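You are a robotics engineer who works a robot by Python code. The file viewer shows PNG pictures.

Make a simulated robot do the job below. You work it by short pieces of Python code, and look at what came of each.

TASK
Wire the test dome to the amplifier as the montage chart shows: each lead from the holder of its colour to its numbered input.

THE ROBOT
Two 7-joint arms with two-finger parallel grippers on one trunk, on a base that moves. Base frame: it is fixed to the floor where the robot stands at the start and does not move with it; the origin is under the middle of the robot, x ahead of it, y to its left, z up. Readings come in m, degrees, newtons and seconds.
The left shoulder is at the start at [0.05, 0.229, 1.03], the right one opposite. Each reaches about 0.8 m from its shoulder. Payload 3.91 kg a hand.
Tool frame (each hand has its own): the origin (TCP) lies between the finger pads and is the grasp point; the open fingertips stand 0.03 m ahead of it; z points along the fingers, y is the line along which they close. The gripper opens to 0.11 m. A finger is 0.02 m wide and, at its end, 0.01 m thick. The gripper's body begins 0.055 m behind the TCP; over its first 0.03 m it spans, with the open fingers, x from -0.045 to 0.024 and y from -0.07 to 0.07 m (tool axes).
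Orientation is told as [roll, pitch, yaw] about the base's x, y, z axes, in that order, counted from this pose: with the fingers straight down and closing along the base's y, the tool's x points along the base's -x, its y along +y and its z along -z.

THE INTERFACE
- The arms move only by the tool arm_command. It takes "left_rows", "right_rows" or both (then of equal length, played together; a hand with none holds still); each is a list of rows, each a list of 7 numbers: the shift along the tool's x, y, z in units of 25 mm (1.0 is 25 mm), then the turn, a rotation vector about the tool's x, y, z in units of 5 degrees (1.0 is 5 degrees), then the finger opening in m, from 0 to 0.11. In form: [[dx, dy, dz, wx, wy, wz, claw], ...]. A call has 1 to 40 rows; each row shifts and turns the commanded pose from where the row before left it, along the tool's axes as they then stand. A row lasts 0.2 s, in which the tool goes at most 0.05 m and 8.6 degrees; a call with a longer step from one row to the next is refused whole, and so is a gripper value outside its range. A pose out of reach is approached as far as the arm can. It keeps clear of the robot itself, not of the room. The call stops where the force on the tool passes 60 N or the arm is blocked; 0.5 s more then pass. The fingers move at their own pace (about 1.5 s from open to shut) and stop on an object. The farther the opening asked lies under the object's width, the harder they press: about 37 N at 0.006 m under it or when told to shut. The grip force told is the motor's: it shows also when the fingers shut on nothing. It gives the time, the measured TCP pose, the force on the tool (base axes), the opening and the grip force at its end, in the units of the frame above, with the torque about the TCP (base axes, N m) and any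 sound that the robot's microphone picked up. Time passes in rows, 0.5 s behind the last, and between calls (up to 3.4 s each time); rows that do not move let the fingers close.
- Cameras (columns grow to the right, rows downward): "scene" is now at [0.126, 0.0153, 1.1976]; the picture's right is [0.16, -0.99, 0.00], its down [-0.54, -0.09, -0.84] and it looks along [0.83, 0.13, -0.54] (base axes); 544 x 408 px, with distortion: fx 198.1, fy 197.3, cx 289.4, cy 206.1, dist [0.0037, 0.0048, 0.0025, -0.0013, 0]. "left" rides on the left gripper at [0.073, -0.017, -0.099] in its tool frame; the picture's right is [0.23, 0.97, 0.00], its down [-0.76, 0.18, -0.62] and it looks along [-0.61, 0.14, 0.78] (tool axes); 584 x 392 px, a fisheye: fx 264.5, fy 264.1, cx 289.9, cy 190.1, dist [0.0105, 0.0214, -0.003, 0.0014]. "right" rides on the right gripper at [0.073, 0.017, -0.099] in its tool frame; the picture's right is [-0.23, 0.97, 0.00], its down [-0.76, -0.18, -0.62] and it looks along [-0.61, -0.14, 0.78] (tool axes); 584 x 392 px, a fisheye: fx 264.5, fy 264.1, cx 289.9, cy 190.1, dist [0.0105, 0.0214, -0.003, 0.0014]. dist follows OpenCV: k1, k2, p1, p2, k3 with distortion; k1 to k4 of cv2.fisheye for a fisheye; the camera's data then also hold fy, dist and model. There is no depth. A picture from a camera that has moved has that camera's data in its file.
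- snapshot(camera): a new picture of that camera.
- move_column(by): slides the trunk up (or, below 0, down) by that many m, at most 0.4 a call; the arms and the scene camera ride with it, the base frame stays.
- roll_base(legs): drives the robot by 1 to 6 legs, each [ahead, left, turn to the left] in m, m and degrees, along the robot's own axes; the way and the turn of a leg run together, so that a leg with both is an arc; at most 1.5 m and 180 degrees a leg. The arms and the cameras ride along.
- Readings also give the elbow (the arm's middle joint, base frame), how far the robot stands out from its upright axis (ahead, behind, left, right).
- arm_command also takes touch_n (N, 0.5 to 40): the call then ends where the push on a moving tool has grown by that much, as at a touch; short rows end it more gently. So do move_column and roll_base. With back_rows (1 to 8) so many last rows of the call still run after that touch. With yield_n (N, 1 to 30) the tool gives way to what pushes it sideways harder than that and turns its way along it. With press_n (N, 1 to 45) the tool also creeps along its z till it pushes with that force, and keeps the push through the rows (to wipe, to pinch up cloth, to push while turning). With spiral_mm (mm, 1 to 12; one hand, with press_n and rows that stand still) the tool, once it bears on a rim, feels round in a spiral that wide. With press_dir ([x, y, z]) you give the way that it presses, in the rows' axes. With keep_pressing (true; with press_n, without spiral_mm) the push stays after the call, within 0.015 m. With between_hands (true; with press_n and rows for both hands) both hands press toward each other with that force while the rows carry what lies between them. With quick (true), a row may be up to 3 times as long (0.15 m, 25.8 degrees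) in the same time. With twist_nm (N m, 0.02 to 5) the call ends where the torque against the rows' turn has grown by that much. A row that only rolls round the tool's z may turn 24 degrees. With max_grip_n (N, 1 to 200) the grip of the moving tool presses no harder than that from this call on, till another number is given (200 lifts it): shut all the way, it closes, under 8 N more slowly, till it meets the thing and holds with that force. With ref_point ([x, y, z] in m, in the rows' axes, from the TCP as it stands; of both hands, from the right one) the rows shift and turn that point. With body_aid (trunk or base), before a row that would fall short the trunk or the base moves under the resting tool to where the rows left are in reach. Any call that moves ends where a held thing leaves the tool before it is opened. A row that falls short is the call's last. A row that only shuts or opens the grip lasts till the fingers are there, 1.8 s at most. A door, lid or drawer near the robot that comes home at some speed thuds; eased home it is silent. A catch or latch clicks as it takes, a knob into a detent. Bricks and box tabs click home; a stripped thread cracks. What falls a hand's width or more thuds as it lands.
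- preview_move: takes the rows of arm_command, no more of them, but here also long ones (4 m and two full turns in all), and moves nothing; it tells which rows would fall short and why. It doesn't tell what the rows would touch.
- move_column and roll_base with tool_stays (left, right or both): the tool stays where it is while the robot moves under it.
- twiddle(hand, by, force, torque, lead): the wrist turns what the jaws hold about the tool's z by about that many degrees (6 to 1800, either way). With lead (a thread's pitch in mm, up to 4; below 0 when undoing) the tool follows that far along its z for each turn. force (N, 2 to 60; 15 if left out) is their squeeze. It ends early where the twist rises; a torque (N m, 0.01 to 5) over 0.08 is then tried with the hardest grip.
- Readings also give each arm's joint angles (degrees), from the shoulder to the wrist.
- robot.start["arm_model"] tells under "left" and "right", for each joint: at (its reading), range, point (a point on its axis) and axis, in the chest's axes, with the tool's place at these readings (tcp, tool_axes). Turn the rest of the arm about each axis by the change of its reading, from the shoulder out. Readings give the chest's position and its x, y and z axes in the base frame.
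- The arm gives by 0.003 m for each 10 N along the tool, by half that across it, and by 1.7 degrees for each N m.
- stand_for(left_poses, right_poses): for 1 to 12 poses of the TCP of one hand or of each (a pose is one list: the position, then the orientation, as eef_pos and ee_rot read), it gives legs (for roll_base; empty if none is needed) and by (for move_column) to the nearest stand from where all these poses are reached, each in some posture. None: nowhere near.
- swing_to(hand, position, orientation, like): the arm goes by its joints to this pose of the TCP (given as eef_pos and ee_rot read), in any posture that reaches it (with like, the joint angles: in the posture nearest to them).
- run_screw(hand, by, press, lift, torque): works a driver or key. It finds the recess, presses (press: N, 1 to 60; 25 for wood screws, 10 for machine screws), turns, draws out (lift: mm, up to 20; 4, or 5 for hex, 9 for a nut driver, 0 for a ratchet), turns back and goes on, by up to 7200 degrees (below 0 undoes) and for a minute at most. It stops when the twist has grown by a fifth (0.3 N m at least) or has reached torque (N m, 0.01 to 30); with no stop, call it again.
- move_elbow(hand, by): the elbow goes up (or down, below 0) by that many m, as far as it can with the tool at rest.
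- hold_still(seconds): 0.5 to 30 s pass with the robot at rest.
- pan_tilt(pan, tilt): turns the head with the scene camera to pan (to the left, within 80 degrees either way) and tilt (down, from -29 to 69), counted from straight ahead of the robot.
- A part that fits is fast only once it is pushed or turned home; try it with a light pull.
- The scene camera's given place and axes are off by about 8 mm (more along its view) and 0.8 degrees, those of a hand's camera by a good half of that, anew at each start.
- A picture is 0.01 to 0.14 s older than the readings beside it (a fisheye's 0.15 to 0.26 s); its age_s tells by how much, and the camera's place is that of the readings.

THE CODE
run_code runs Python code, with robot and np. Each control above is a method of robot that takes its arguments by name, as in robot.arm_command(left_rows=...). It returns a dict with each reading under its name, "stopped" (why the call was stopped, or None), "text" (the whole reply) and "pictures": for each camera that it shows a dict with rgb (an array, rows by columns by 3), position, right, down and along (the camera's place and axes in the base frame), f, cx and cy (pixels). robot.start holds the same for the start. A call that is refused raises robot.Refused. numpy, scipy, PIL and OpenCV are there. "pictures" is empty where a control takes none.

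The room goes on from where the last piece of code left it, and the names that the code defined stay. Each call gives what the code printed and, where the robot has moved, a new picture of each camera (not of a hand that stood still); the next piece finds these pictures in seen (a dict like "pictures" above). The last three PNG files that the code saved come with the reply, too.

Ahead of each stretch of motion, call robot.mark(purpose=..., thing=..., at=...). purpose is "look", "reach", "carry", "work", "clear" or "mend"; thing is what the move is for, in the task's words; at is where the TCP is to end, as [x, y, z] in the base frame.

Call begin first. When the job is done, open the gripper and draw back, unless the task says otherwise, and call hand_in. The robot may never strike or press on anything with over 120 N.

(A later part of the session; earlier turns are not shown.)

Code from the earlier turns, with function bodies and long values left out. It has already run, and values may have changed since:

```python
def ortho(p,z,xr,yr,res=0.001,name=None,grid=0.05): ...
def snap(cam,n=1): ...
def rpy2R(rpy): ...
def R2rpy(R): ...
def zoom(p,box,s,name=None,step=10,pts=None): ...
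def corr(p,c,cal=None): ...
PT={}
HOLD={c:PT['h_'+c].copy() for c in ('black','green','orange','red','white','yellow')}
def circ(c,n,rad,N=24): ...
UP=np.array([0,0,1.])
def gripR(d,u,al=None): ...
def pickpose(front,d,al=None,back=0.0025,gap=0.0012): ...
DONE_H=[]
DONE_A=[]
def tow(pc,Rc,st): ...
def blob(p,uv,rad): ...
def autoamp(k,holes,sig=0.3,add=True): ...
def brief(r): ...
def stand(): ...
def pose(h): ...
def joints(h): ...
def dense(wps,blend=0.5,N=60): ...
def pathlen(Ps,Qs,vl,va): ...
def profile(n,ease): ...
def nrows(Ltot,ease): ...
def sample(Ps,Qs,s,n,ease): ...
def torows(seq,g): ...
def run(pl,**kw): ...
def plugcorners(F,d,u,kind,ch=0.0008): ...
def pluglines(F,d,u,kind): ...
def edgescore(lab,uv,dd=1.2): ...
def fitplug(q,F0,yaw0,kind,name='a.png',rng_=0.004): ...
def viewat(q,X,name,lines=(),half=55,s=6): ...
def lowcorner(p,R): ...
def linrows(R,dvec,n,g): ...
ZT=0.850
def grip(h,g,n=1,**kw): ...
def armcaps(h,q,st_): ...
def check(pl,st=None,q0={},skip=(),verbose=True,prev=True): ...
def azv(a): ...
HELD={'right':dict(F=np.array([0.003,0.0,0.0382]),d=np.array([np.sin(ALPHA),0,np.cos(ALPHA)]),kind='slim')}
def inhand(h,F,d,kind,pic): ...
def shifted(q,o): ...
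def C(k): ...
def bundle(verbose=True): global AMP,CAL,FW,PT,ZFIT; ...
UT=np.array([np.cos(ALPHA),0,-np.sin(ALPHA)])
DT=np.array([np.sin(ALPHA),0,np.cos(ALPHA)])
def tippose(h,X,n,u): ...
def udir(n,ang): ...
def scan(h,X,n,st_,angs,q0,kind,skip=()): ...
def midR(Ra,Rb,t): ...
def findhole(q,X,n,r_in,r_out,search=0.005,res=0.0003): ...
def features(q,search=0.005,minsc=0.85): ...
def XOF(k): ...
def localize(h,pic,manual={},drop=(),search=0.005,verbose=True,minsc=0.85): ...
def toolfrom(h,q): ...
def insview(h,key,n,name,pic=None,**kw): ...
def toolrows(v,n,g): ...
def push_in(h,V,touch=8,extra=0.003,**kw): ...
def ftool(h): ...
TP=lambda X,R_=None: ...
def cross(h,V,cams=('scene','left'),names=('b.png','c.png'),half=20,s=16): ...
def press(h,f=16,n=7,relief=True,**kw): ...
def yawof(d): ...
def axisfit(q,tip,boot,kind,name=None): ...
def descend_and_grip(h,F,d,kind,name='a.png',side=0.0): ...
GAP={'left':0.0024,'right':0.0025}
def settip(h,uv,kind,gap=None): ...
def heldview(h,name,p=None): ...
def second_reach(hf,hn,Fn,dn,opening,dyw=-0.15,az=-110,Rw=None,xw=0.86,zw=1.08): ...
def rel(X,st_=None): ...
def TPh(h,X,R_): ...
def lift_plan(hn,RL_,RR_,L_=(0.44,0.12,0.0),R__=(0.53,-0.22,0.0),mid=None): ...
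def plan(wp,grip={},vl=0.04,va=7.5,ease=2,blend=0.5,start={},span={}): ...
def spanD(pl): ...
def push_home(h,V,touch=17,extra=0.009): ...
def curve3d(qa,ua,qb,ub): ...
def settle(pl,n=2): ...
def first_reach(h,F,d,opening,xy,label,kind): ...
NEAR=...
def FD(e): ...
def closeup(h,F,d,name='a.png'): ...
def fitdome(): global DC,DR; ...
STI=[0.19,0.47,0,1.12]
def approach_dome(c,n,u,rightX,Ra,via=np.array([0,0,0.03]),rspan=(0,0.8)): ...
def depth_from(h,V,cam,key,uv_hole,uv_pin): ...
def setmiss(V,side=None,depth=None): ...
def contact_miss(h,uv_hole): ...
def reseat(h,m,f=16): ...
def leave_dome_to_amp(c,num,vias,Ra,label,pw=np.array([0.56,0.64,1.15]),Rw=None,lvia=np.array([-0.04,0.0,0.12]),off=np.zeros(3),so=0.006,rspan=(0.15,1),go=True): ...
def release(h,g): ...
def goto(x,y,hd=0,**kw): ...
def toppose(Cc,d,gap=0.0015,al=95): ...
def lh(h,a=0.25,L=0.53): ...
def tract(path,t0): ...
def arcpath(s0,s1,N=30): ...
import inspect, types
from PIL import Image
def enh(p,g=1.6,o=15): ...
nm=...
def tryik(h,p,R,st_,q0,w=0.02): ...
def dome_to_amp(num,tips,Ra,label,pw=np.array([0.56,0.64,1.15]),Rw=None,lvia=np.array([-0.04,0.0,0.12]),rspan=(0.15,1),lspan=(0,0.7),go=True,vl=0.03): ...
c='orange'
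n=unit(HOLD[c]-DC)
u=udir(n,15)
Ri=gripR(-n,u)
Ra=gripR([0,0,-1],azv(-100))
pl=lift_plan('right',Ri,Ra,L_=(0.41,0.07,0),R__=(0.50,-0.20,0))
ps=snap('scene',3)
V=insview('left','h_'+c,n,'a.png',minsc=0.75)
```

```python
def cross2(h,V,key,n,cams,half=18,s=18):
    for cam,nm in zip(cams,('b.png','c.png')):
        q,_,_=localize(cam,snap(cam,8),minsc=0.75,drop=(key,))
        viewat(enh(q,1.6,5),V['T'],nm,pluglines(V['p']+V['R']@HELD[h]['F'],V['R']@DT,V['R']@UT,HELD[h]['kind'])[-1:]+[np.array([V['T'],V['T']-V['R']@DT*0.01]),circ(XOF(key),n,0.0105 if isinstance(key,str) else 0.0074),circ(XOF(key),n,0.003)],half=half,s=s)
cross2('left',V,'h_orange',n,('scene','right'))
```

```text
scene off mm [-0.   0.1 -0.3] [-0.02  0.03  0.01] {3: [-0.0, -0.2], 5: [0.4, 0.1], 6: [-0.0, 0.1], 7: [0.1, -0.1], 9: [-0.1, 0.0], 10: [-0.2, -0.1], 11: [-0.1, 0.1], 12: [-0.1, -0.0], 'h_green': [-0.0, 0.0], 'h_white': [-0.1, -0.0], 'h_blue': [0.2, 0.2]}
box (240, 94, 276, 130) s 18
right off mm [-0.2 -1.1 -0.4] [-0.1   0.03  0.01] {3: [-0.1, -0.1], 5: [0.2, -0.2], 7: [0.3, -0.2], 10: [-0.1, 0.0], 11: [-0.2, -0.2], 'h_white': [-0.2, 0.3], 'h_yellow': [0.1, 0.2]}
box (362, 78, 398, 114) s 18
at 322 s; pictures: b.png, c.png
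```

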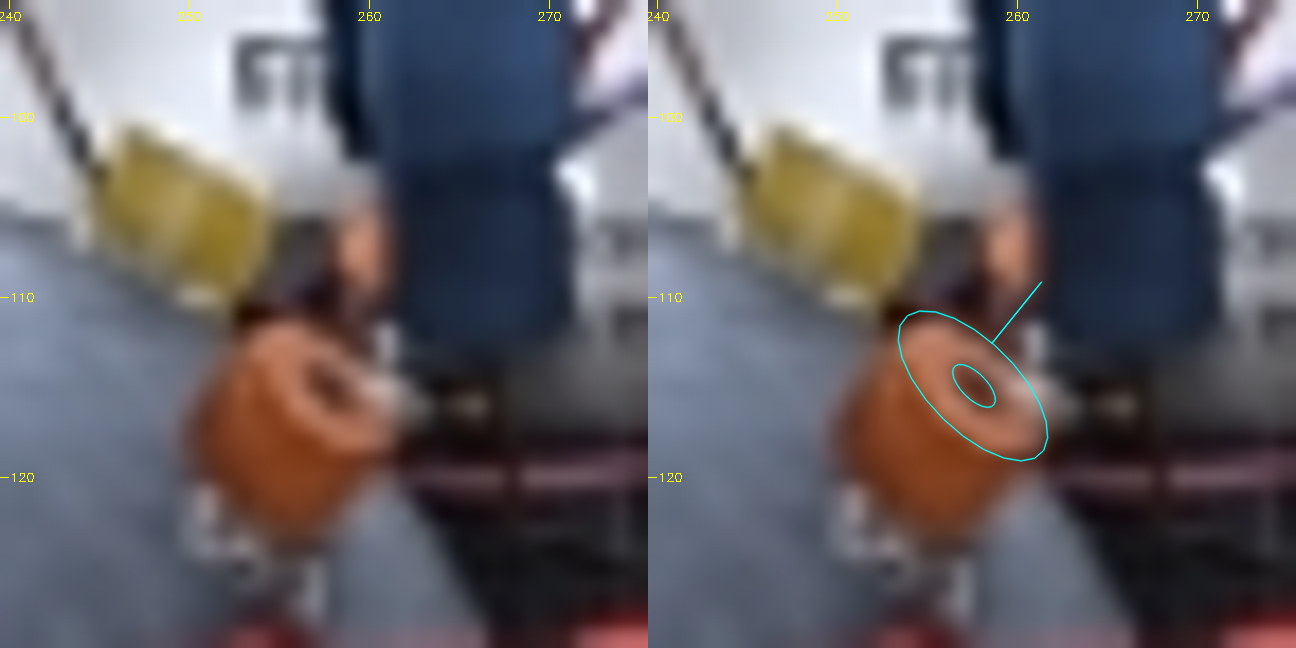

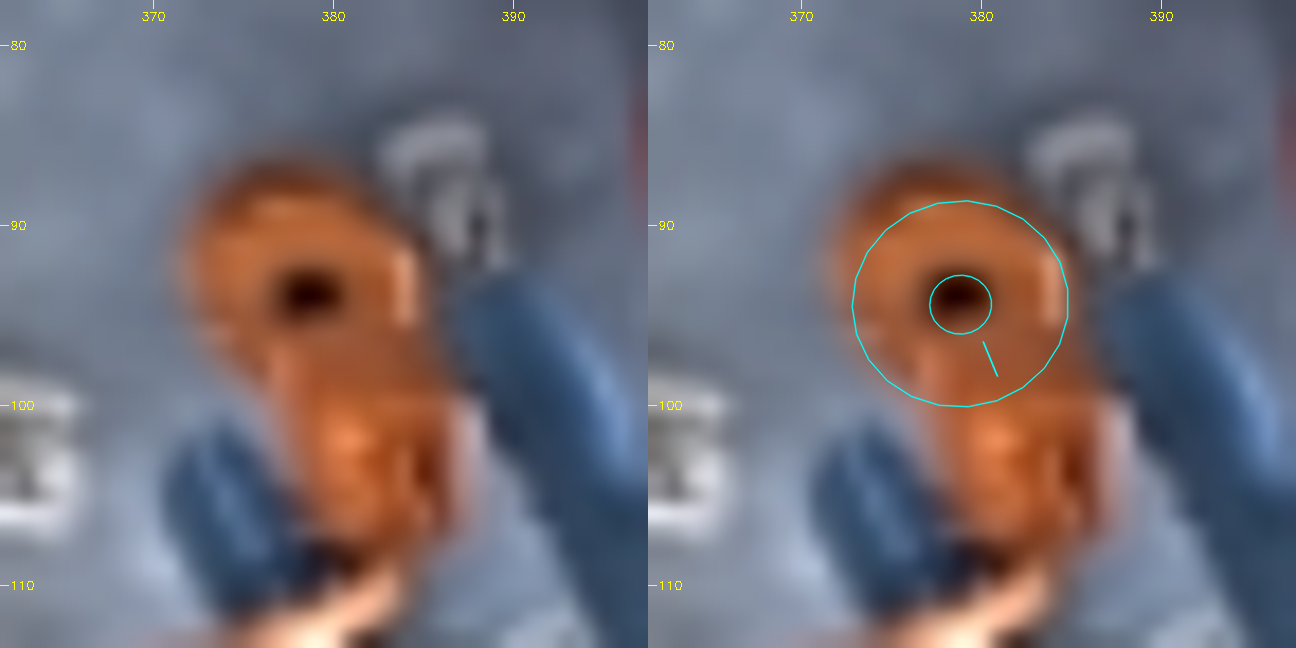

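```python
settip('left',(288.7,121.3),'thick',gap=GAP['left']-0.0028)
V=insview('left','h_'+c,n,None,pic=V['pic'],minsc=0.75)
robot.mark(purpose="work",thing="orange lead's electrode into holder C3",at=tippose('left',HOLD[c]-n*0.01,n,u)[0].round(3).tolist())
r=push_home('left',V,touch=16,extra=0.012)
V2=insview('left','h_'+c,n,'a.png',minsc=0.75,drop=('h_'+c,))
```

```text
left tip [ 0.0132 -0.0001  0.0461] front [ 0.0068 -0.0001  0.0385]
left off mm [0.1 0.5 0.5] [-0.01 -0.01  0.03] {3: [-0.0, 0.0], 9: [-0.0, 0.1], 10: [-0.1, -0.1], 11: [0.0, 0.0], 12: [0.0, 0.1], 'h_orange': [-0.0, 0.0], 'h_yellow': [0.1, -0.1]}
standoff 0.0068 miss side 0.7 depth -2.3 tilt 0.1
t=326.4 stopped=None base=[0.1821, 0.4645, 0.4] chest=[0.1843, 0.4635, 1.1178]
 left pos=[0.6655, 0.5305, 0.9939] rot=[9.9, -0.6, -74.5] F=[-2.6, -8.3, 12.0] M=[-0.23, 0.02, -0.06] w=0.0186 g=37.2 q=[107, 23, -100, 96, 95, -84, -3]
 right pos=[0.7579, 0.2463, 1.157] rot=[-0.5, -40.1, 80.4] F=[-0.1, 0.3, 0.2] M=[-0.02, 0.0, 0.03] w=0.011 g=37.3 q=[114, 42, -96, 62, 135, -84, -56]
  >left joints allow a turn about the tool's z of: [170.0, -190.0]
  >heard: snap
force along pin 14.4 side -2.6 depth 2.4
left off mm [ 0.2  0.3 -0. ] [-0.01 -0.06  0.02] {3: [-0.2, 0.2], 10: [-0.3, -0.4], 11: [0.3, 0.1], 12: [0.2, 0.1]}
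box (247, 88, 327, 168) s 8
standoff -0.0102 miss side 0.1 depth 0.9 tilt 0.9
at 326 s; pictures: scene, left, a.png
```

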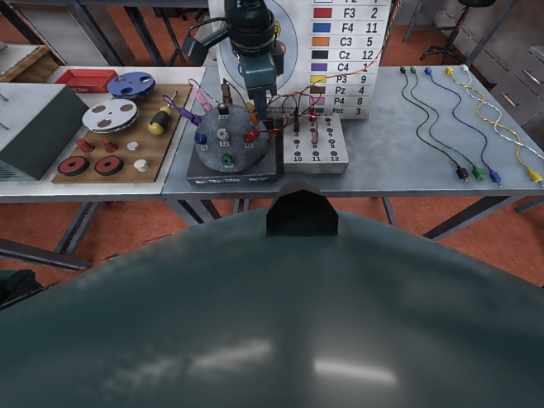

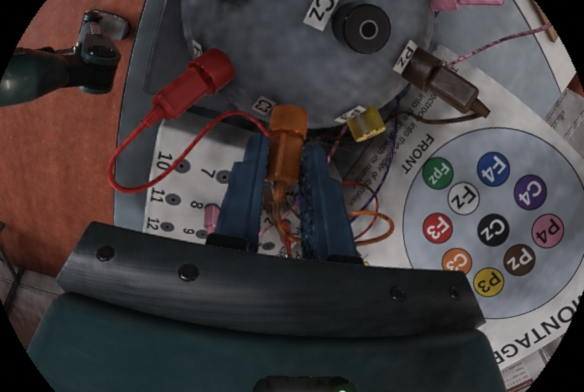

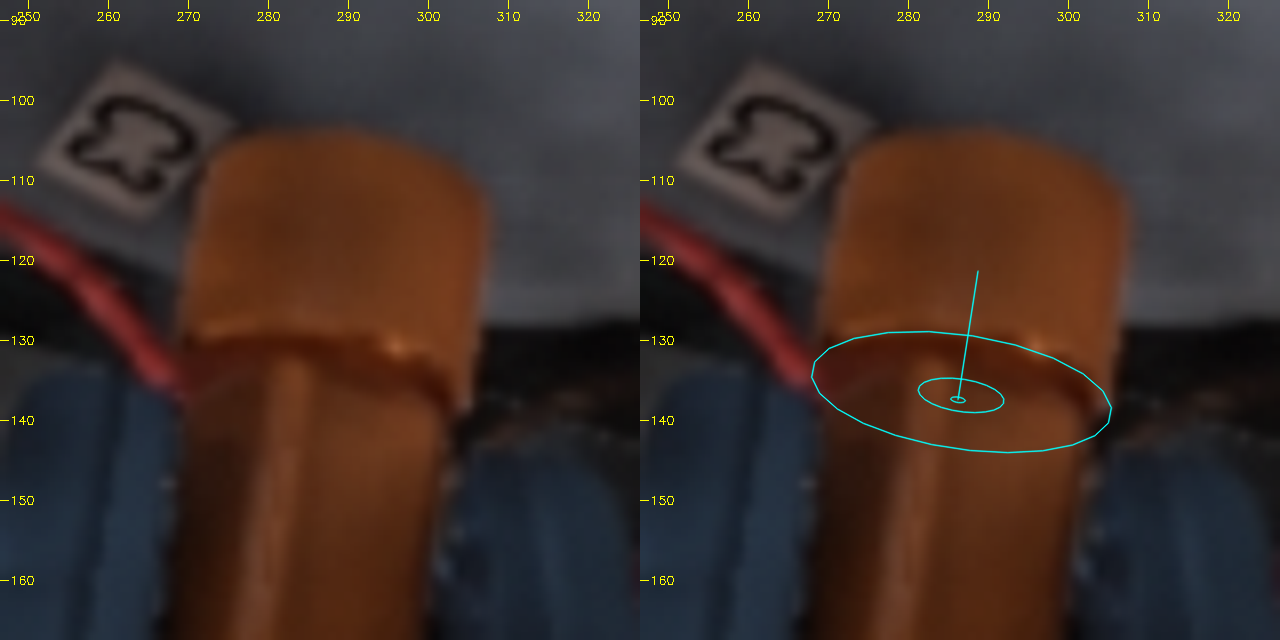

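```python
DONE_H.append('orange')
tips=[(0.805,0.36,1.09),(0.795,0.405,1.03),(0.735,0.385,0.995),(0.703,0.365,0.95),(0.703,0.38,0.905),PT[5]+[0,0,0.007]]
pl=dome_to_amp(5,tips,Ra,'orange',go=False,lvia=np.array([-0.04,0.02,0.12]),rspan=(0.25,1),lspan=(0,0.7))
```

```text
left rows 20 marg 7 err 0.000 q [ 129.   39. -103.   96.  134. -108.   59.] {'fing': (-0.009, 'horange', 0), 'body': (0.069, 'hred', 0), 'cam': (0.111, 'hred', 0), 'arm': (0.115, 'horange', 0)}
right rows 20 marg 22 err 0.000 q [ 70.  40. -66.  94.  95. -67. -32.] {'fing': (0.023, 'a8', 19), 'body': (0.075, 'a8', 19), 'cam': (0.092, 'amp', 19), 'arm': (0.123, 'amp', 19)}
arm-arm 0.208 at 9
preview: every row is in reach
at 326 s; pictures: scene
```

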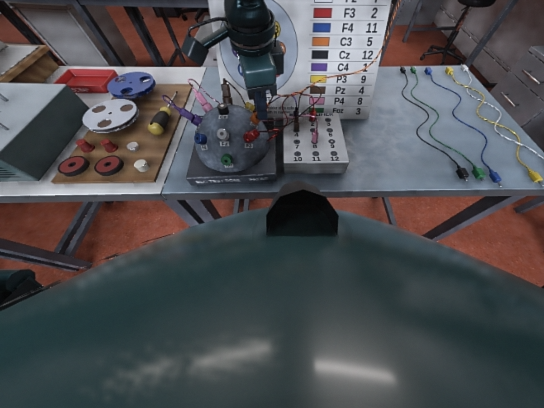

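```python
robot.mark(purpose="clear",thing="orange lead's electrode",at=[0.56,0.64,1.15])
r=release('left',0.029)
r=dome_to_amp(5,tips,Ra,'orange',lvia=np.array([-0.04,0.02,0.12]),rspan=(0.25,1),lspan=(0,0.7))
V=insview('right',5,UP,'a.png',minsc=0.8)
```

```text
t=327.3 stopped=None base=[0.1821, 0.4646, 0.4] chest=[0.1862, 0.4662, 1.1179]
 left pos=[0.6669, 0.5316, 0.9913] rot=[9.6, 0.2, -73.9] F=[0.2, -0.2, -0.3] M=[-0.01, 0.02, 0.01] w=0.0292 g=0.1 q=[107, 23, -100, 95, 96, -85, -3]
 right pos=[0.7581, 0.248, 1.1576] rot=[-0.3, -39.9, 80.3] F=[0.0, 0.4, -0.5] M=[-0.01, -0.02, 0.01] w=0.011 g=37.3 q=[114, 42, -96, 62, 135, -84, -56]
  >left joints allow a turn about the tool's z of: [160.0, -190.0]
t=331.8 stopped=None base=[0.1821, 0.4646, 0.4] chest=[0.187, 0.4661, 1.1159]
 left pos=[0.5623, 0.639, 1.1492] rot=[0.0, 14.9, -0.4] F=[0.3, -0.8, 0.8] M=[-0.02, 0.0, -0.02] w=0.0292 g=0.1 q=[127, 39, -99, 96, 133, -109, 60]
 right pos=[0.6998, 0.386, 0.9481] rot=[0.1, -40.1, 80.1] F=[-0.4, 0.8, 0.4] M=[0.0, -0.02, -0.01] w=0.011 g=37.0 q=[98, 42, -106, 95, 121, -46, -40]
  >left joints allow a turn about the tool's z of: [230.0, -140.0]
  >right joints allow a turn about the tool's z of: [240.0, -140.0]
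right off mm [ 1.3 -2.  -1.5] [-0.05  0.01 -0.02] {3: [-0.2, -0.0], 5: [0.3, -0.1], 6: [-0.1, -0.1], 9: [-0.0, 0.0], 10: [0.2, 0.1], 11: [0.0, 0.2], 12: [-0.2, -0.1]}
box (243, 77, 323, 157) s 8
standoff 0.0069 miss side -0.6 depth -3.6 tilt 0.1
at 332 s; pictures: scene, right, left, a.png
```

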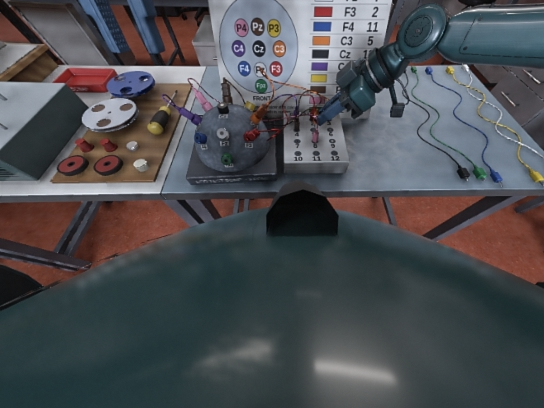

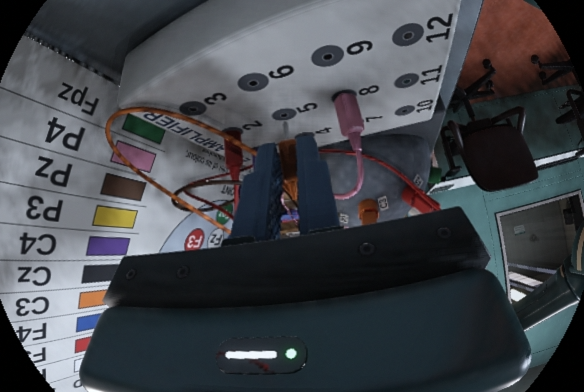

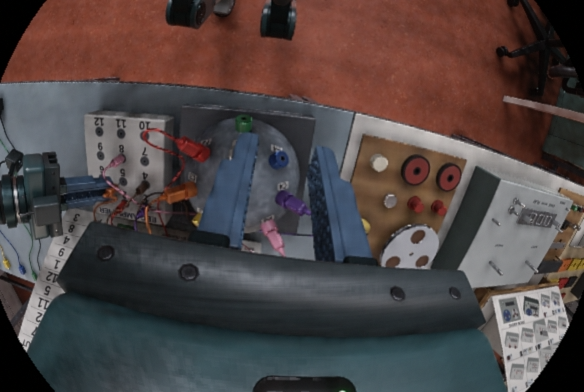

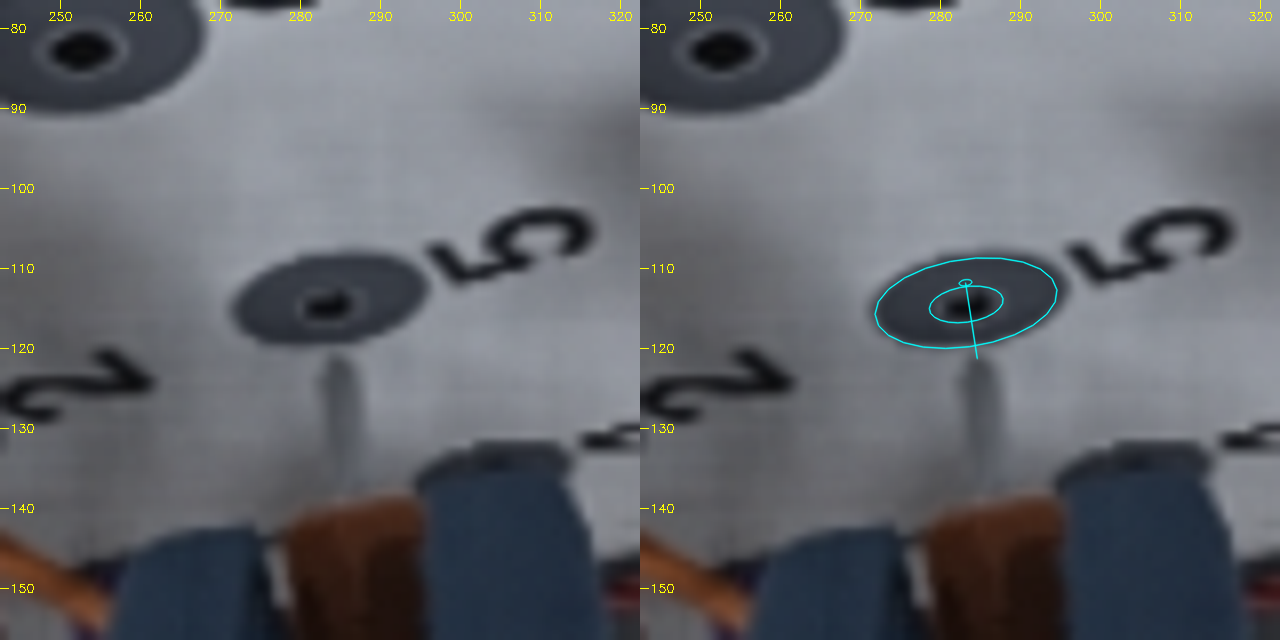

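```python
cross2('right',V,5,UP,('scene','left'))
```

```text
scene off mm [ 0.   0.1 -0.3] [ 0.    0.04 -0.01] {6: [0.2, 0.2], 7: [0.1, -0.1], 9: [-0.1, -0.1], 10: [-0.1, -0.0], 11: [-0.2, 0.0], 12: [-0.0, 0.0], 'h_green': [-0.1, -0.1], 'h_white': [-0.0, 0.0], 'h_blue': [0.2, 0.1]}
box (296, 109, 332, 145) s 18
left off mm [ 0.6 -0.5 -0.2] [-0.03 -0.06  0.01] {7: [0.1, -0.0], 9: [0.0, -0.0], 11: [0.1, -0.0], 12: [-0.0, 0.1], 'h_green': [-0.3, 0.0], 'h_blue': [0.0, 0.1]}
box (101, 163, 137, 199) s 18
at 332 s; pictures: b.png, c.png
```

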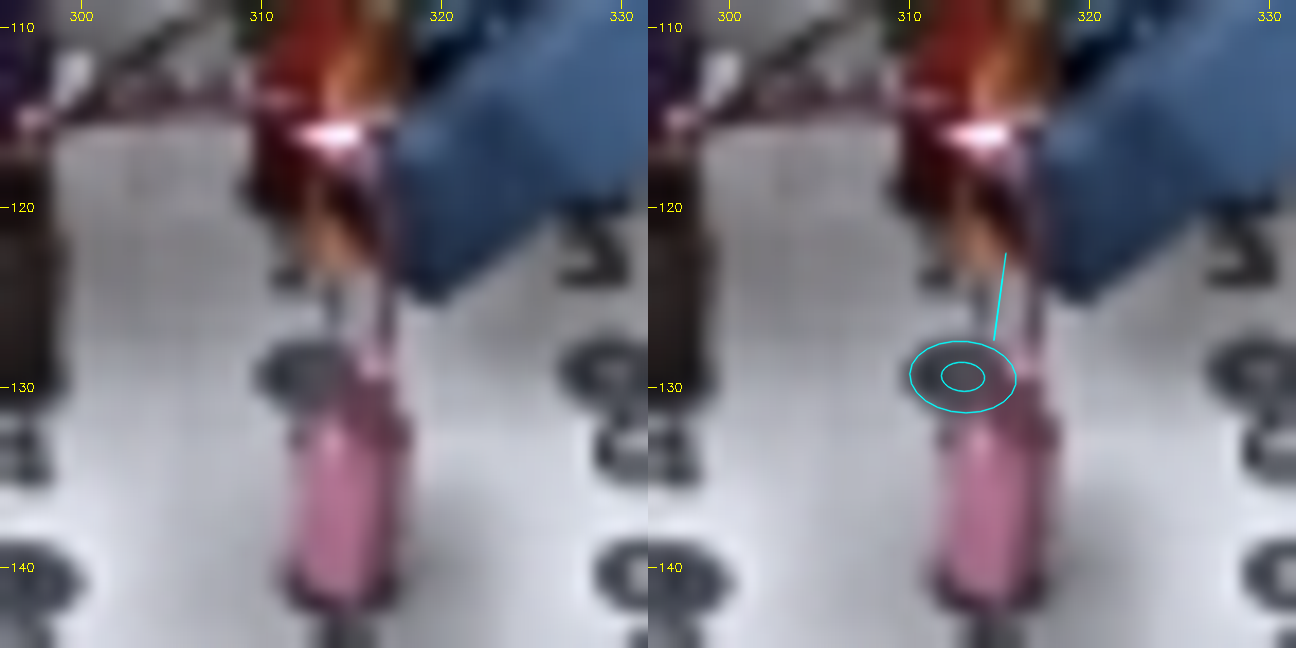

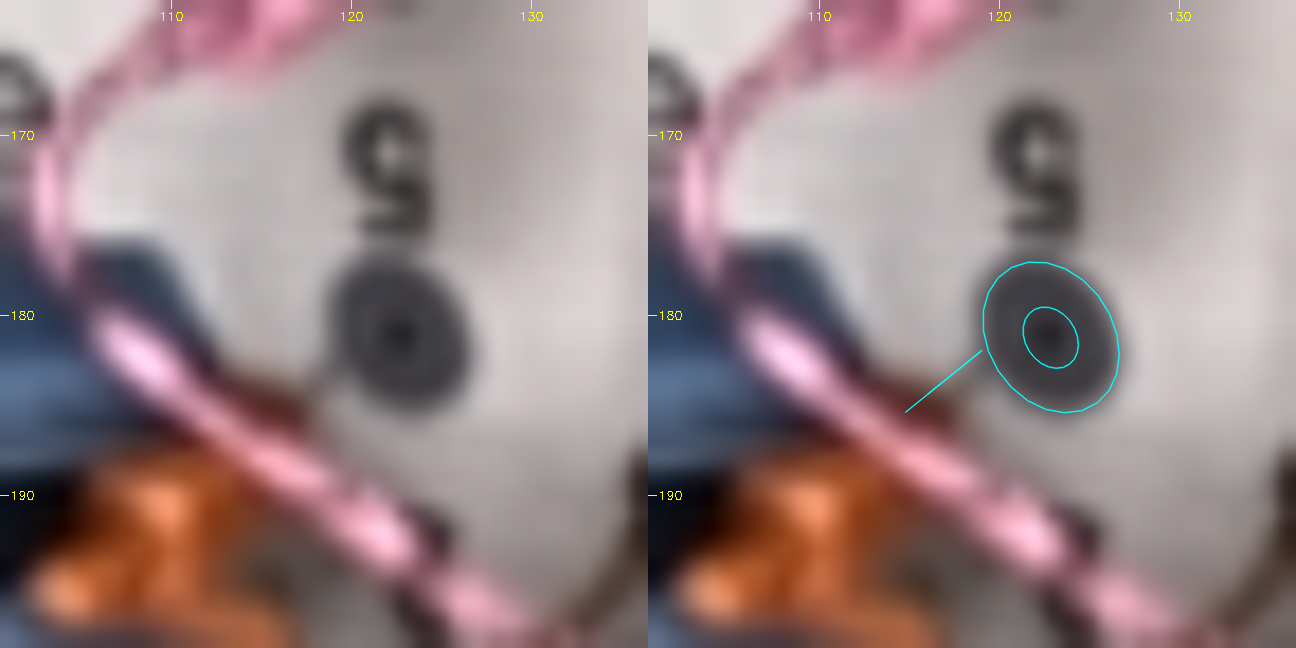

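```python
depth_from('right',V,'scene',5,(313.0,129.4),(314.1,125.5))
depth_from('right',V,'left',5,(122.8,181.1),(118.3,183.7))
ps=snap('scene',16); pl_=snap('left',16)
a=zoom(enh(ps,1.8,20),(304,116,324,136),32,step=2); b=zoom(enh(pl_,2.2,50),(108,174,128,194),32,step=2); Image.fromarray(np.hstack([a,b])).save('a.png')
```

```text
px/mm depth -0.40 side 0.02 -> depth -1.5 mm
px/mm depth -0.47 side -0.38 -> depth -1.2 mm
at 332 s; pictures: a.png
```

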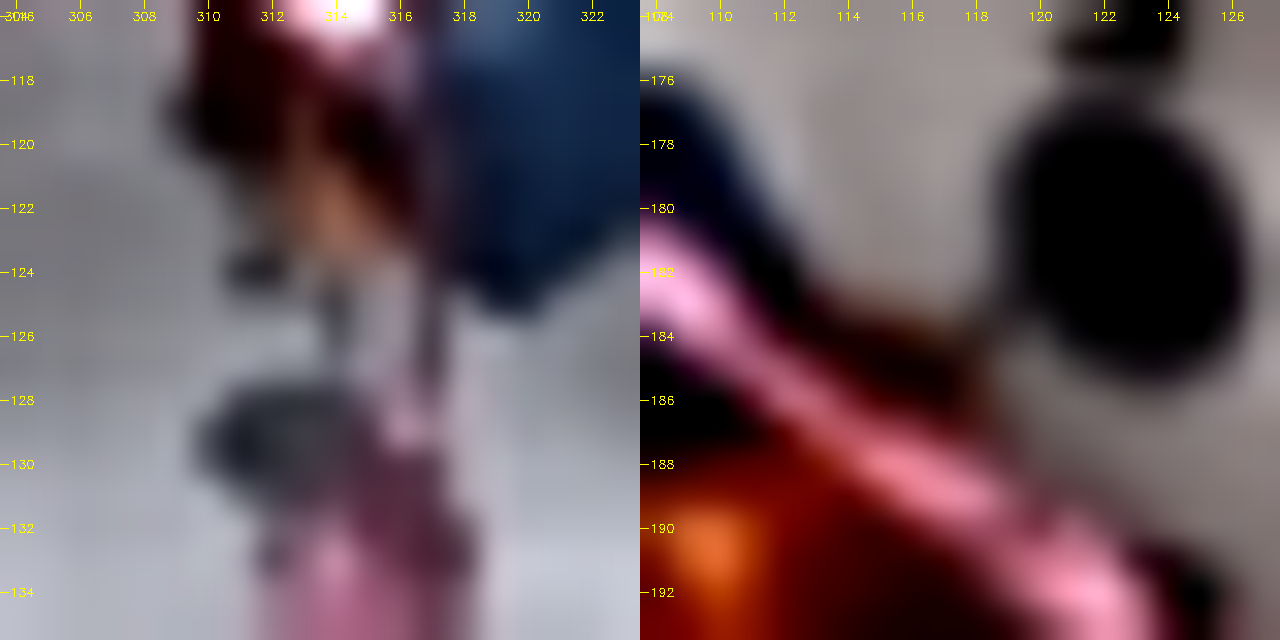

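```python
settip('right',(284.7,120.8),'slim',gap=GAP['right']+0.0019)
V=insview('right',5,UP,None,pic=V['pic'],minsc=0.8)
robot.mark(purpose="work",thing="orange lead's plug into input 5",at=TPh('right',PT[5]-[0,0,0.014],Ra)[0].round(3).tolist())
r=push_home('right',V,touch=16,extra=0.012)
V2=insview('right',5,UP,'a.png',minsc=0.8,drop=(5,))
```

```text
right tip [0.011  0.     0.0534] front [0.002  0.     0.0426]
right off mm [ 1.3 -2.  -1.5] [-0.05  0.01 -0.02] {3: [-0.2, -0.0], 5: [0.3, -0.1], 6: [-0.1, -0.1], 9: [-0.0, 0.0], 10: [0.2, 0.1], 11: [0.0, 0.2], 12: [-0.2, -0.1]}
standoff 0.0056 miss side -0.5 depth -1.7 tilt 0.1
t=334.7 stopped=stopped in row 12 (right hand): the force on the tool changed by as much as was asked; the commanded pose now lies on the row's line, as far along as the tool got base=[0.1821, 0.4646, 0.4] chest=[0.1868, 0.4662, 1.1158]
 left pos=[0.5621, 0.6393, 1.1494] rot=[0.0, 14.9, -0.4] F=[0.5, 1.0, 0.4] M=[0.0, -0.01, 0.02] w=0.0292 g=0.0 q=[127, 39, -99, 96, 133, -109, 60]
 right pos=[0.7007, 0.3865, 0.9412] rot=[0.2, -40.4, 79.9] F=[0.2, 0.3, 2.8] M=[0.06, -0.02, -0.01] w=0.011 g=36.4 q=[97, 42, -105, 94, 120, -45, -41]
  >right joints allow a turn about the tool's z of: [240.0, -130.0]
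  >stopped in row 12 (right hand): the force on the tool changed by as much as was asked; the commanded pose now lies on the row's line, as far along as the tool got
force along pin 2.8 side -0.1 depth -0.3
right off mm [ 1.6 -2.2 -1.4] [-0.03 -0.04 -0.03] {3: [-0.0, 0.2], 6: [0.1, -0.2], 9: [-0.1, -0.1], 10: [0.0, 0.0], 11: [0.1, 0.2], 12: [-0.2, -0.2]}
box (246, 81, 326, 161) s 8
standoff -0.0011 miss side 2.1 depth -0.2 tilt 0.4
at 335 s; pictures: scene, right, a.png
```

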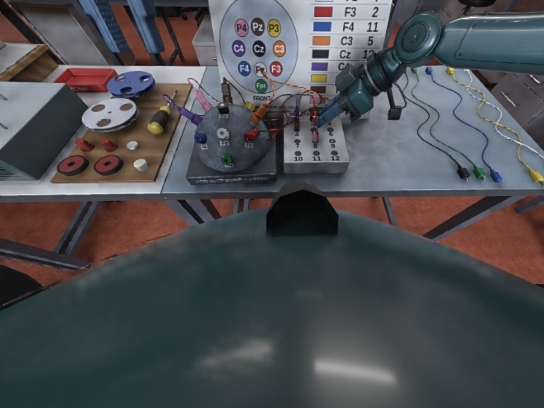

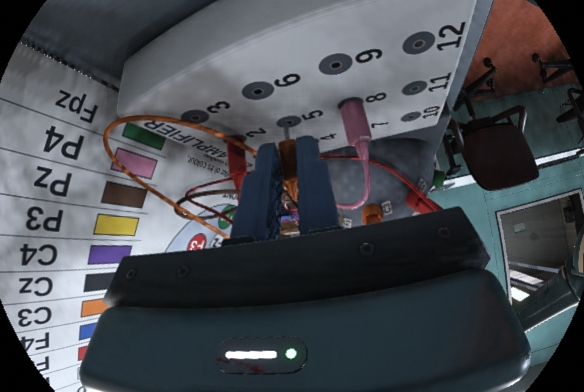

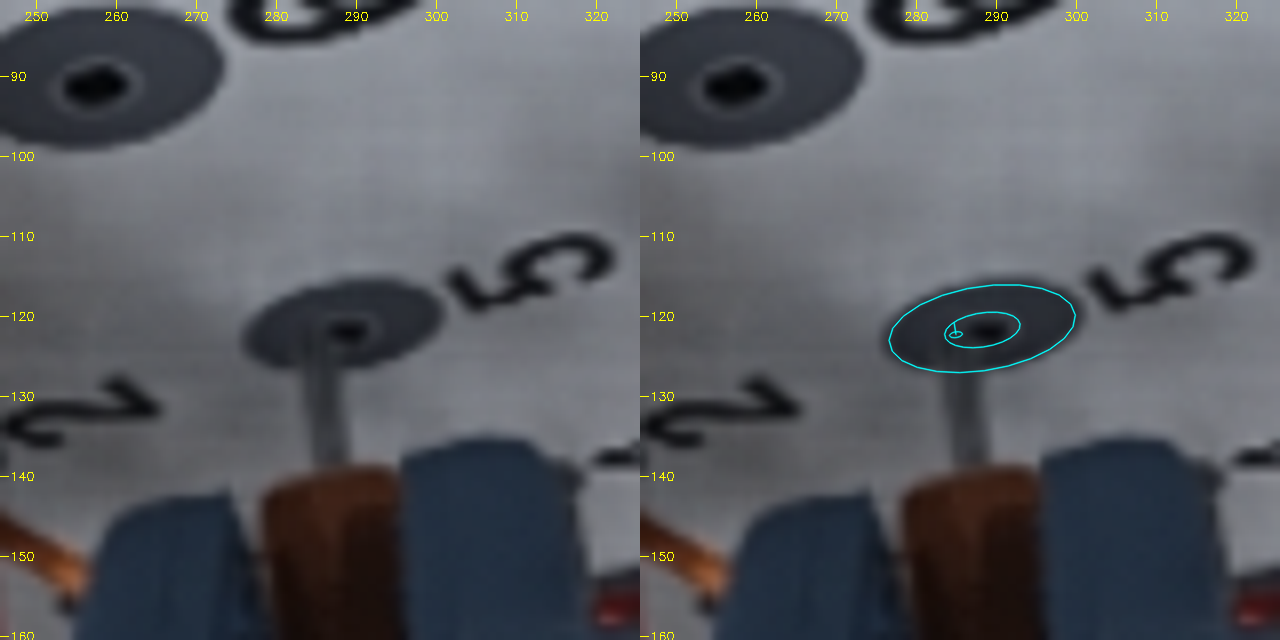

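```python
m=np.array([0,0.0021,0])+UT*(-0.0006)
robot.mark(purpose="mend",thing="orange lead's plug into input 5",at=TPh('right',PT[5]-[0,0,0.014],Ra)[0].round(3).tolist())
r=reseat('right',m)
V2=insview('right',5,UP,'a.png',minsc=0.8,drop=(5,))
```

```text
t=335.6 stopped=None base=[0.1821, 0.4646, 0.4] chest=[0.187, 0.4662, 1.1159]
 left pos=[0.5623, 0.6391, 1.1492] rot=[0.0, 14.9, -0.4] F=[0.0, 0.6, -0.3] M=[-0.03, -0.01, 0.01] w=0.0292 g=0.1 q=[127, 39, -99, 96, 133, -109, 60]
 right pos=[0.6984, 0.39, 0.9403] rot=[0.2, -40.3, 80.0] F=[-0.3, 0.1, -0.1] M=[0.04, -0.02, -0.01] w=0.011 g=37.2 q=[97, 42, -105, 95, 120, -45, -40]
  >right joints allow a turn about the tool's z of: [240.0, -140.0]
t=339.4 stopped=stopped in row 4 (right hand): it sank and bears again, or is held from two sides; the commanded pose is now the measured one base=[0.1821, 0.4646, 0.4] chest=[0.1867, 0.4661, 1.1157]
 left pos=[0.562, 0.6391, 1.1493] rot=[0.0, 14.9, -0.4] F=[0.0, 0.6, 0.3] M=[-0.02, 0.01, -0.01] w=0.0292 g=0.1 q=[127, 39, -99, 96, 133, -109, 60]
 right pos=[0.6991, 0.3885, 0.9263] rot=[0.1, -41.8, 79.2] F=[-1.6, -1.4, 2.1] M=[0.0, 0.04, 0.01] w=0.011 g=36.8 q=[94, 42, -104, 95, 119, -43, -41]
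  >right joints allow a turn about the tool's z of: [240.0, -130.0]
  >the right tool went since the first touch: [-0.0002, -0.0009, -0.0063]
  >heard: snap
  >stopped in row 4 (right hand): it sank and bears again, or is held from two sides; the commanded pose is now the measured one
force along pin 2.1 side 1.3 depth 1.6
right off mm [ 1.  -1.2 -1.6] [-0.02 -0.01 -0.04] {6: [-0.0, 0.0], 9: [-0.0, -0.1], 10: [0.1, 0.1], 11: [0.0, 0.2], 12: [-0.1, -0.1]}
box (246, 90, 326, 170) s 8
standoff -0.0148 miss side -0.1 depth 0.9 tilt 1.7
at 339 s; pictures: scene, right, a.png
```

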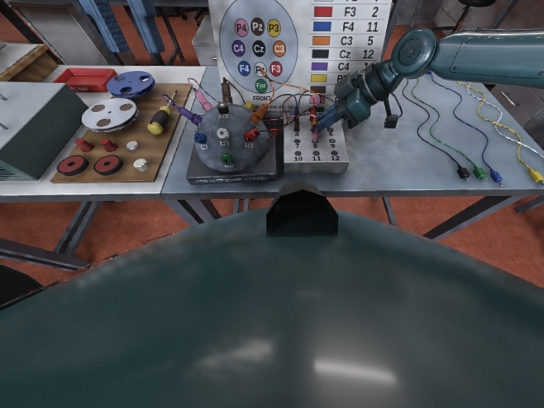

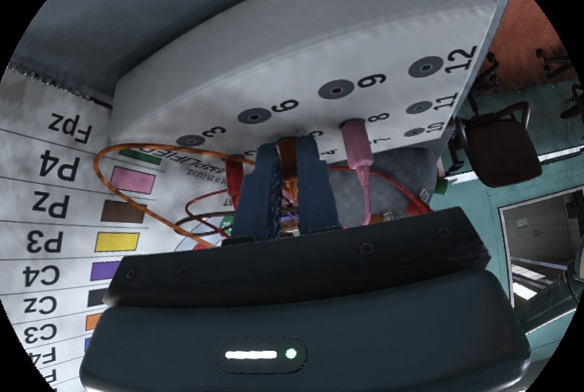

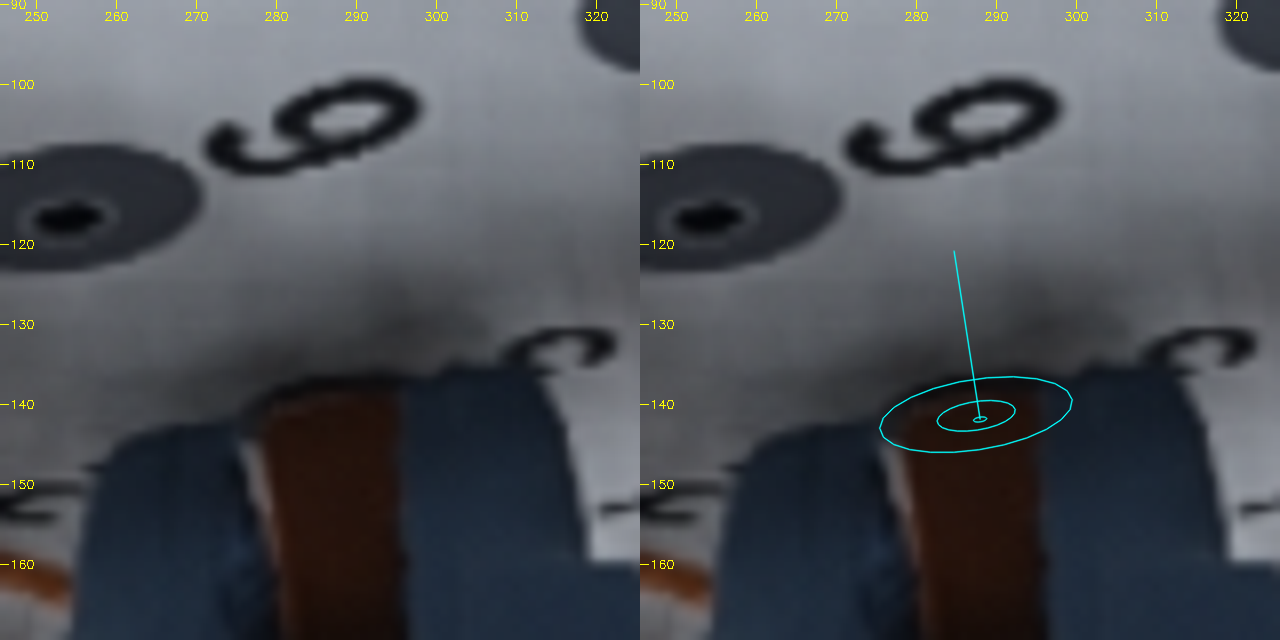

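```python
DONE_A.append(5)
robot.mark(purpose="clear",thing="orange lead's plug",at=[0.58,0.14,1.10])
r=release('right',0.021); p,R=pose('right'); R0=rpy2R([0,-5,10])
pl=plan({'right':[(p-R[:,2]*0.06+[0,0,0.005],R),(np.array([0.66,0.26,1.05]),midR(R,R0,0.4)),(np.array([0.58,0.15,1.09]),R0)]},grip={'right':0.026},vl=0.035,va=8)
e=check(pl)
STY=[0.27,-0.13,0,1.12]
Fw,dw=FD(NEAR['white']); Fy,dy=FD(NEAR['yellow']); print(Fw,yawof(dw),Fy,yawof(dy))
q=tryik('left',*pickpose(Fw,dw),STY,[83,9,-97,75,131,-101,67],0.024)
q=tryik('right',*toppose(Fy-dy*0.012,dy,al=95),STY,e['right'],0.024)
```

```text
t=340.4 stopped=None base=[0.1821, 0.4646, 0.4] chest=[0.187, 0.4662, 1.1159]
 left pos=[0.5622, 0.6391, 1.1493] rot=[0.0, 14.9, -0.4] F=[0.1, 0.3, -0.1] M=[-0.02, -0.02, 0.02] w=0.0292 g=0.0 q=[127, 39, -99, 96, 133, -109, 60]
 right pos=[0.6997, 0.3875, 0.9251] rot=[0.2, -41.8, 79.2] F=[-0.4, -0.4, 0.8] M=[-0.02, -0.01, 0.01] w=0.0207 g=0.1 q=[94, 42, -104, 95, 119, -43, -41]
  >right joints allow a turn about the tool's z of: [240.0, -130.0]
right rows 14 marg 12 err 0.000 q [ 123.   69.  -97.  112.  107. -103.   35.] {'fing': (0.006, 'a5', 0), 'body': (0.066, 'amp', 0), 'cam': (0.084, 'amp', 0), 'arm': (0.112, 'amp', 0)}
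arm-arm 0.265 at 1
preview: every row is in reach
[ 0.599 -0.171  0.856] -177.00000000000003 [ 0.58  -0.113  0.856] -177.00000000000003
left [ 0.632 -0.169  0.878] [-14.  54. -14.] [  78.    2.  -94.   64.  126. -102.   67.] 0.000 0.0 m 13.0 {'fing': (0.001, 'table'), 'body': (0.029, 'table'), 'cam': (0.128, 'table'), 'arm': (0.075, 'table')}
right [ 0.589 -0.113  0.882] [ 0.  0. -7.] [  94.   12. -103.  116.   83.  -79.  103.] 0.000 0.0 m 28.0 {'fing': (0.001, 'table'), 'body': (0.085, 'table'), 'cam': (0.119, 'table'), 'arm': (0.132, 'table')}
at 340 s; pictures: scene, right
```

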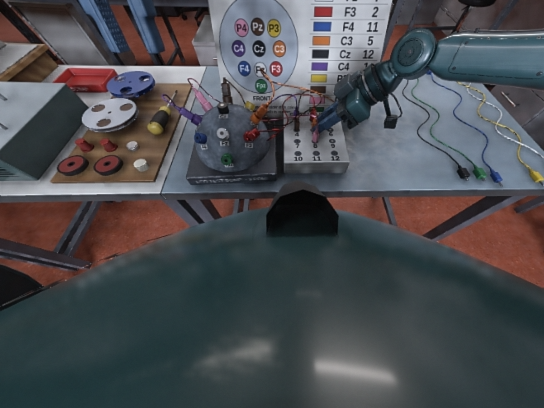

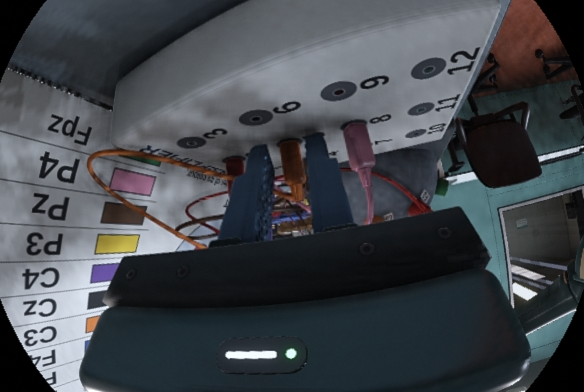

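```python
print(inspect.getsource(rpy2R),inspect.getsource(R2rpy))
Rtop=R0.copy(); R0=np.diag([-1.,1,-1]); print(R2rpy(Rtop), R2rpy(pose('right')[1]), R2rpy(pickpose(Fw,dw)[1]))
import re
used=set()
for k,v in list(globals().items()):
    if isinstance(v,types.FunctionType) and v.__module__==rpy2R.__module__:
        def nm(co):
            s=set(co.co_names)
            for c_ in co.co_consts:
                if isinstance(c_,types.CodeType): s|=nm(c_)
            return s
        used|={x for x in nm(v.__code__) if x in globals() and not isinstance(globals()[x],(types.FunctionType,types.ModuleType))}
print(sorted(used))
```

```text
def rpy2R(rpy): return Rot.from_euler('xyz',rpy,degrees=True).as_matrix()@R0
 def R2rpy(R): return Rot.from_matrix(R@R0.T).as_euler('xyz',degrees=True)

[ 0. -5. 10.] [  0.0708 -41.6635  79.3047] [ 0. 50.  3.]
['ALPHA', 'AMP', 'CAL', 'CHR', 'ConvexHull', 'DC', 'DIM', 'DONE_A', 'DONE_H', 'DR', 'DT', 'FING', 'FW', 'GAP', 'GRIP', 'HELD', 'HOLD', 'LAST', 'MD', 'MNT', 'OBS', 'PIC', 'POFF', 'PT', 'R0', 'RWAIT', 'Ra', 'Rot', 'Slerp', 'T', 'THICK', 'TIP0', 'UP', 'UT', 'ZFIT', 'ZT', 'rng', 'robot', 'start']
at 340 s; pictures: none, as the robot has not moved
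```

```python
p,R=pose('right')
pl=plan({'right':[(p-R[:,2]*0.06+[0,0,0.005],R),(np.array([0.66,0.26,1.05]),midR(R,Rtop,0.4)),(np.array([0.57,0.17,1.07]),Rtop)]},grip={'right':0.024},vl=0.035,va=8)
e=check(pl); r=run(pl)
ps=snap('scene',4); zoom(enh(ps,1.4,5),(185,60,365,190),8,'a.png')
pn,Rn=pickpose(Fw,dw)
robot.mark(purpose="reach",thing="white lead's electrode",at=pn.round(3).tolist())
r=goto(0.27,-0.14,0)
```

```text
right rows 14 marg 14 err 0.000 q [ 119.   69.  -96.  117.  106. -101.   40.] {'fing': (0.005, 'a5', 0), 'body': (0.066, 'amp', 0), 'cam': (0.084, 'amp', 0), 'arm': (0.112, 'amp', 0)}
arm-arm 0.265 at 1
preview: every row is in reach
t=343.7 stopped=None base=[0.1821, 0.4646, 0.4] chest=[0.1858, 0.4644, 1.118]
 left pos=[0.5623, 0.6391, 1.1492] rot=[0.0, 14.9, -0.4] F=[0.0, -0.3, -0.3] M=[0.01, 0.03, 0.01] w=0.0292 g=0.1 q=[127, 39, -99, 96, 133, -109, 60]
 right pos=[0.5728, 0.1704, 1.0709] rot=[0.0, -4.9, 9.9] F=[-0.3, 0.8, -0.1] M=[0.01, 0.02, 0.01] w=0.0238 g=0.0 q=[135, 67, -115, 116, 110, -94, 38]
  >right joints allow a turn about the tool's z of: [140.0, -210.0]
t=349.4 stopped=None base=[0.2772, -0.1482, 0.3] chest=[0.2794, -0.1481, 1.1172]
 left pos=[0.6553, 0.0271, 1.1493] rot=[0.1, 14.9, -0.4] F=[0.4, -1.0, 0.7] M=[0.02, 0.01, 0.02] w=0.0292 g=0.0 q=[127, 39, -99, 96, 133, -109, 60]
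 right pos=[0.6639, -0.4418, 1.0705] rot=[0.0, -4.9, 10.0] F=[0.4, 0.5, 0.3] M=[0.01, 0.03, 0.0] w=0.0238 g=0.0 q=[135, 67, -115, 116, 110, -94, 38]
at 349 s; pictures: scene, right, left, a.png
```

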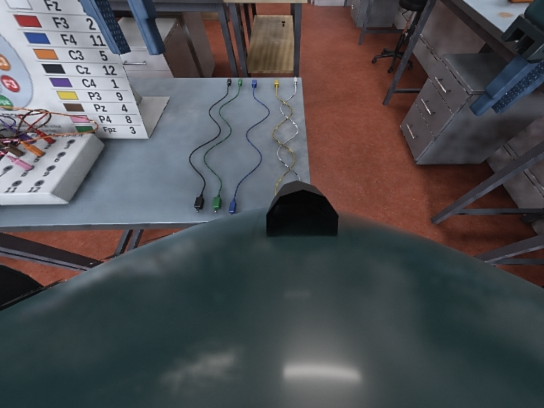

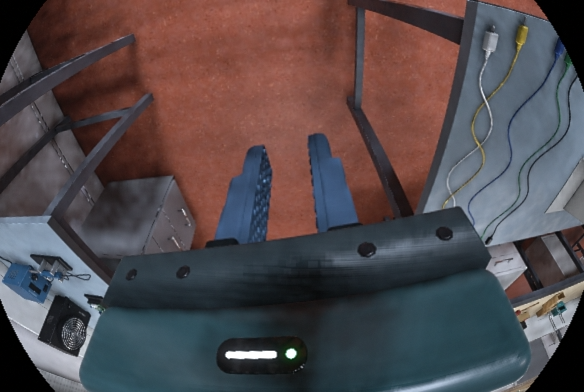

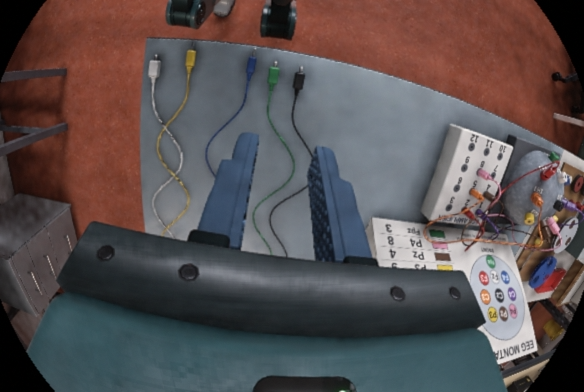

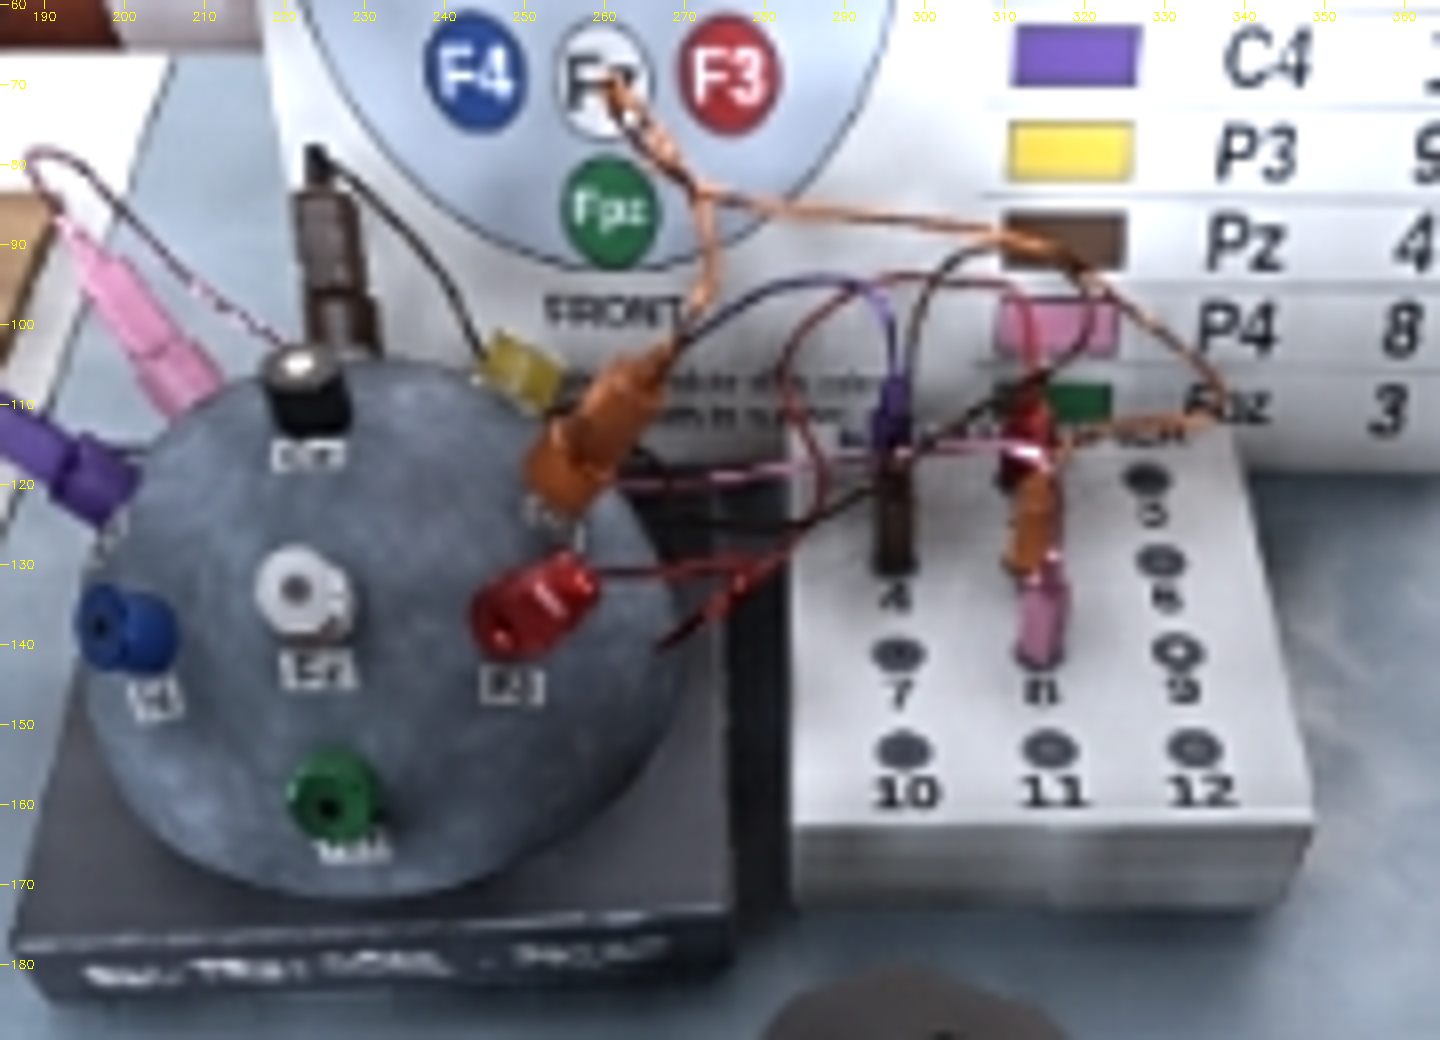

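```python
pl_=snap('left',6); ql=corr(pl_,'left'); ps=snap('scene',6); qs=corr(ps,'scene')
a=ortho(enh(ql,1.3),ZT+0.003,(0.54,1.13),(-0.22,0.12),res=0.0006); b=ortho(enh(qs,1.3),ZT+0.003,(0.54,1.13),(-0.22,0.12),res=0.0006)
Image.fromarray(np.hstack([a,b])).save('a.png')
pL,RL=pose('left')
wn=[(np.array([0.64,Fw[1]+0.09,1.05]),midR(RL,Rn,0.7)),(pn+np.array([0.008,0.012,0.07]),Rn),(pn+np.array([0.003,0,0.028]),Rn)]
pl=plan({'left':wn},grip={'left':0.024},vl=0.03,va=7); e=check(pl)
```

```text
left rows 13 marg 8 err 0.000 q [  81.    7.  -94.   71.  130. -102.   70.] {'fing': (0.029, 'table', 12), 'body': (0.057, 'table', 12), 'cam': (0.156, 'table', 12), 'arm': (0.103, 'table', 12)}
arm-arm 0.174 at 9
preview: every row is in reach
at 349 s; pictures: scene, a.png
```

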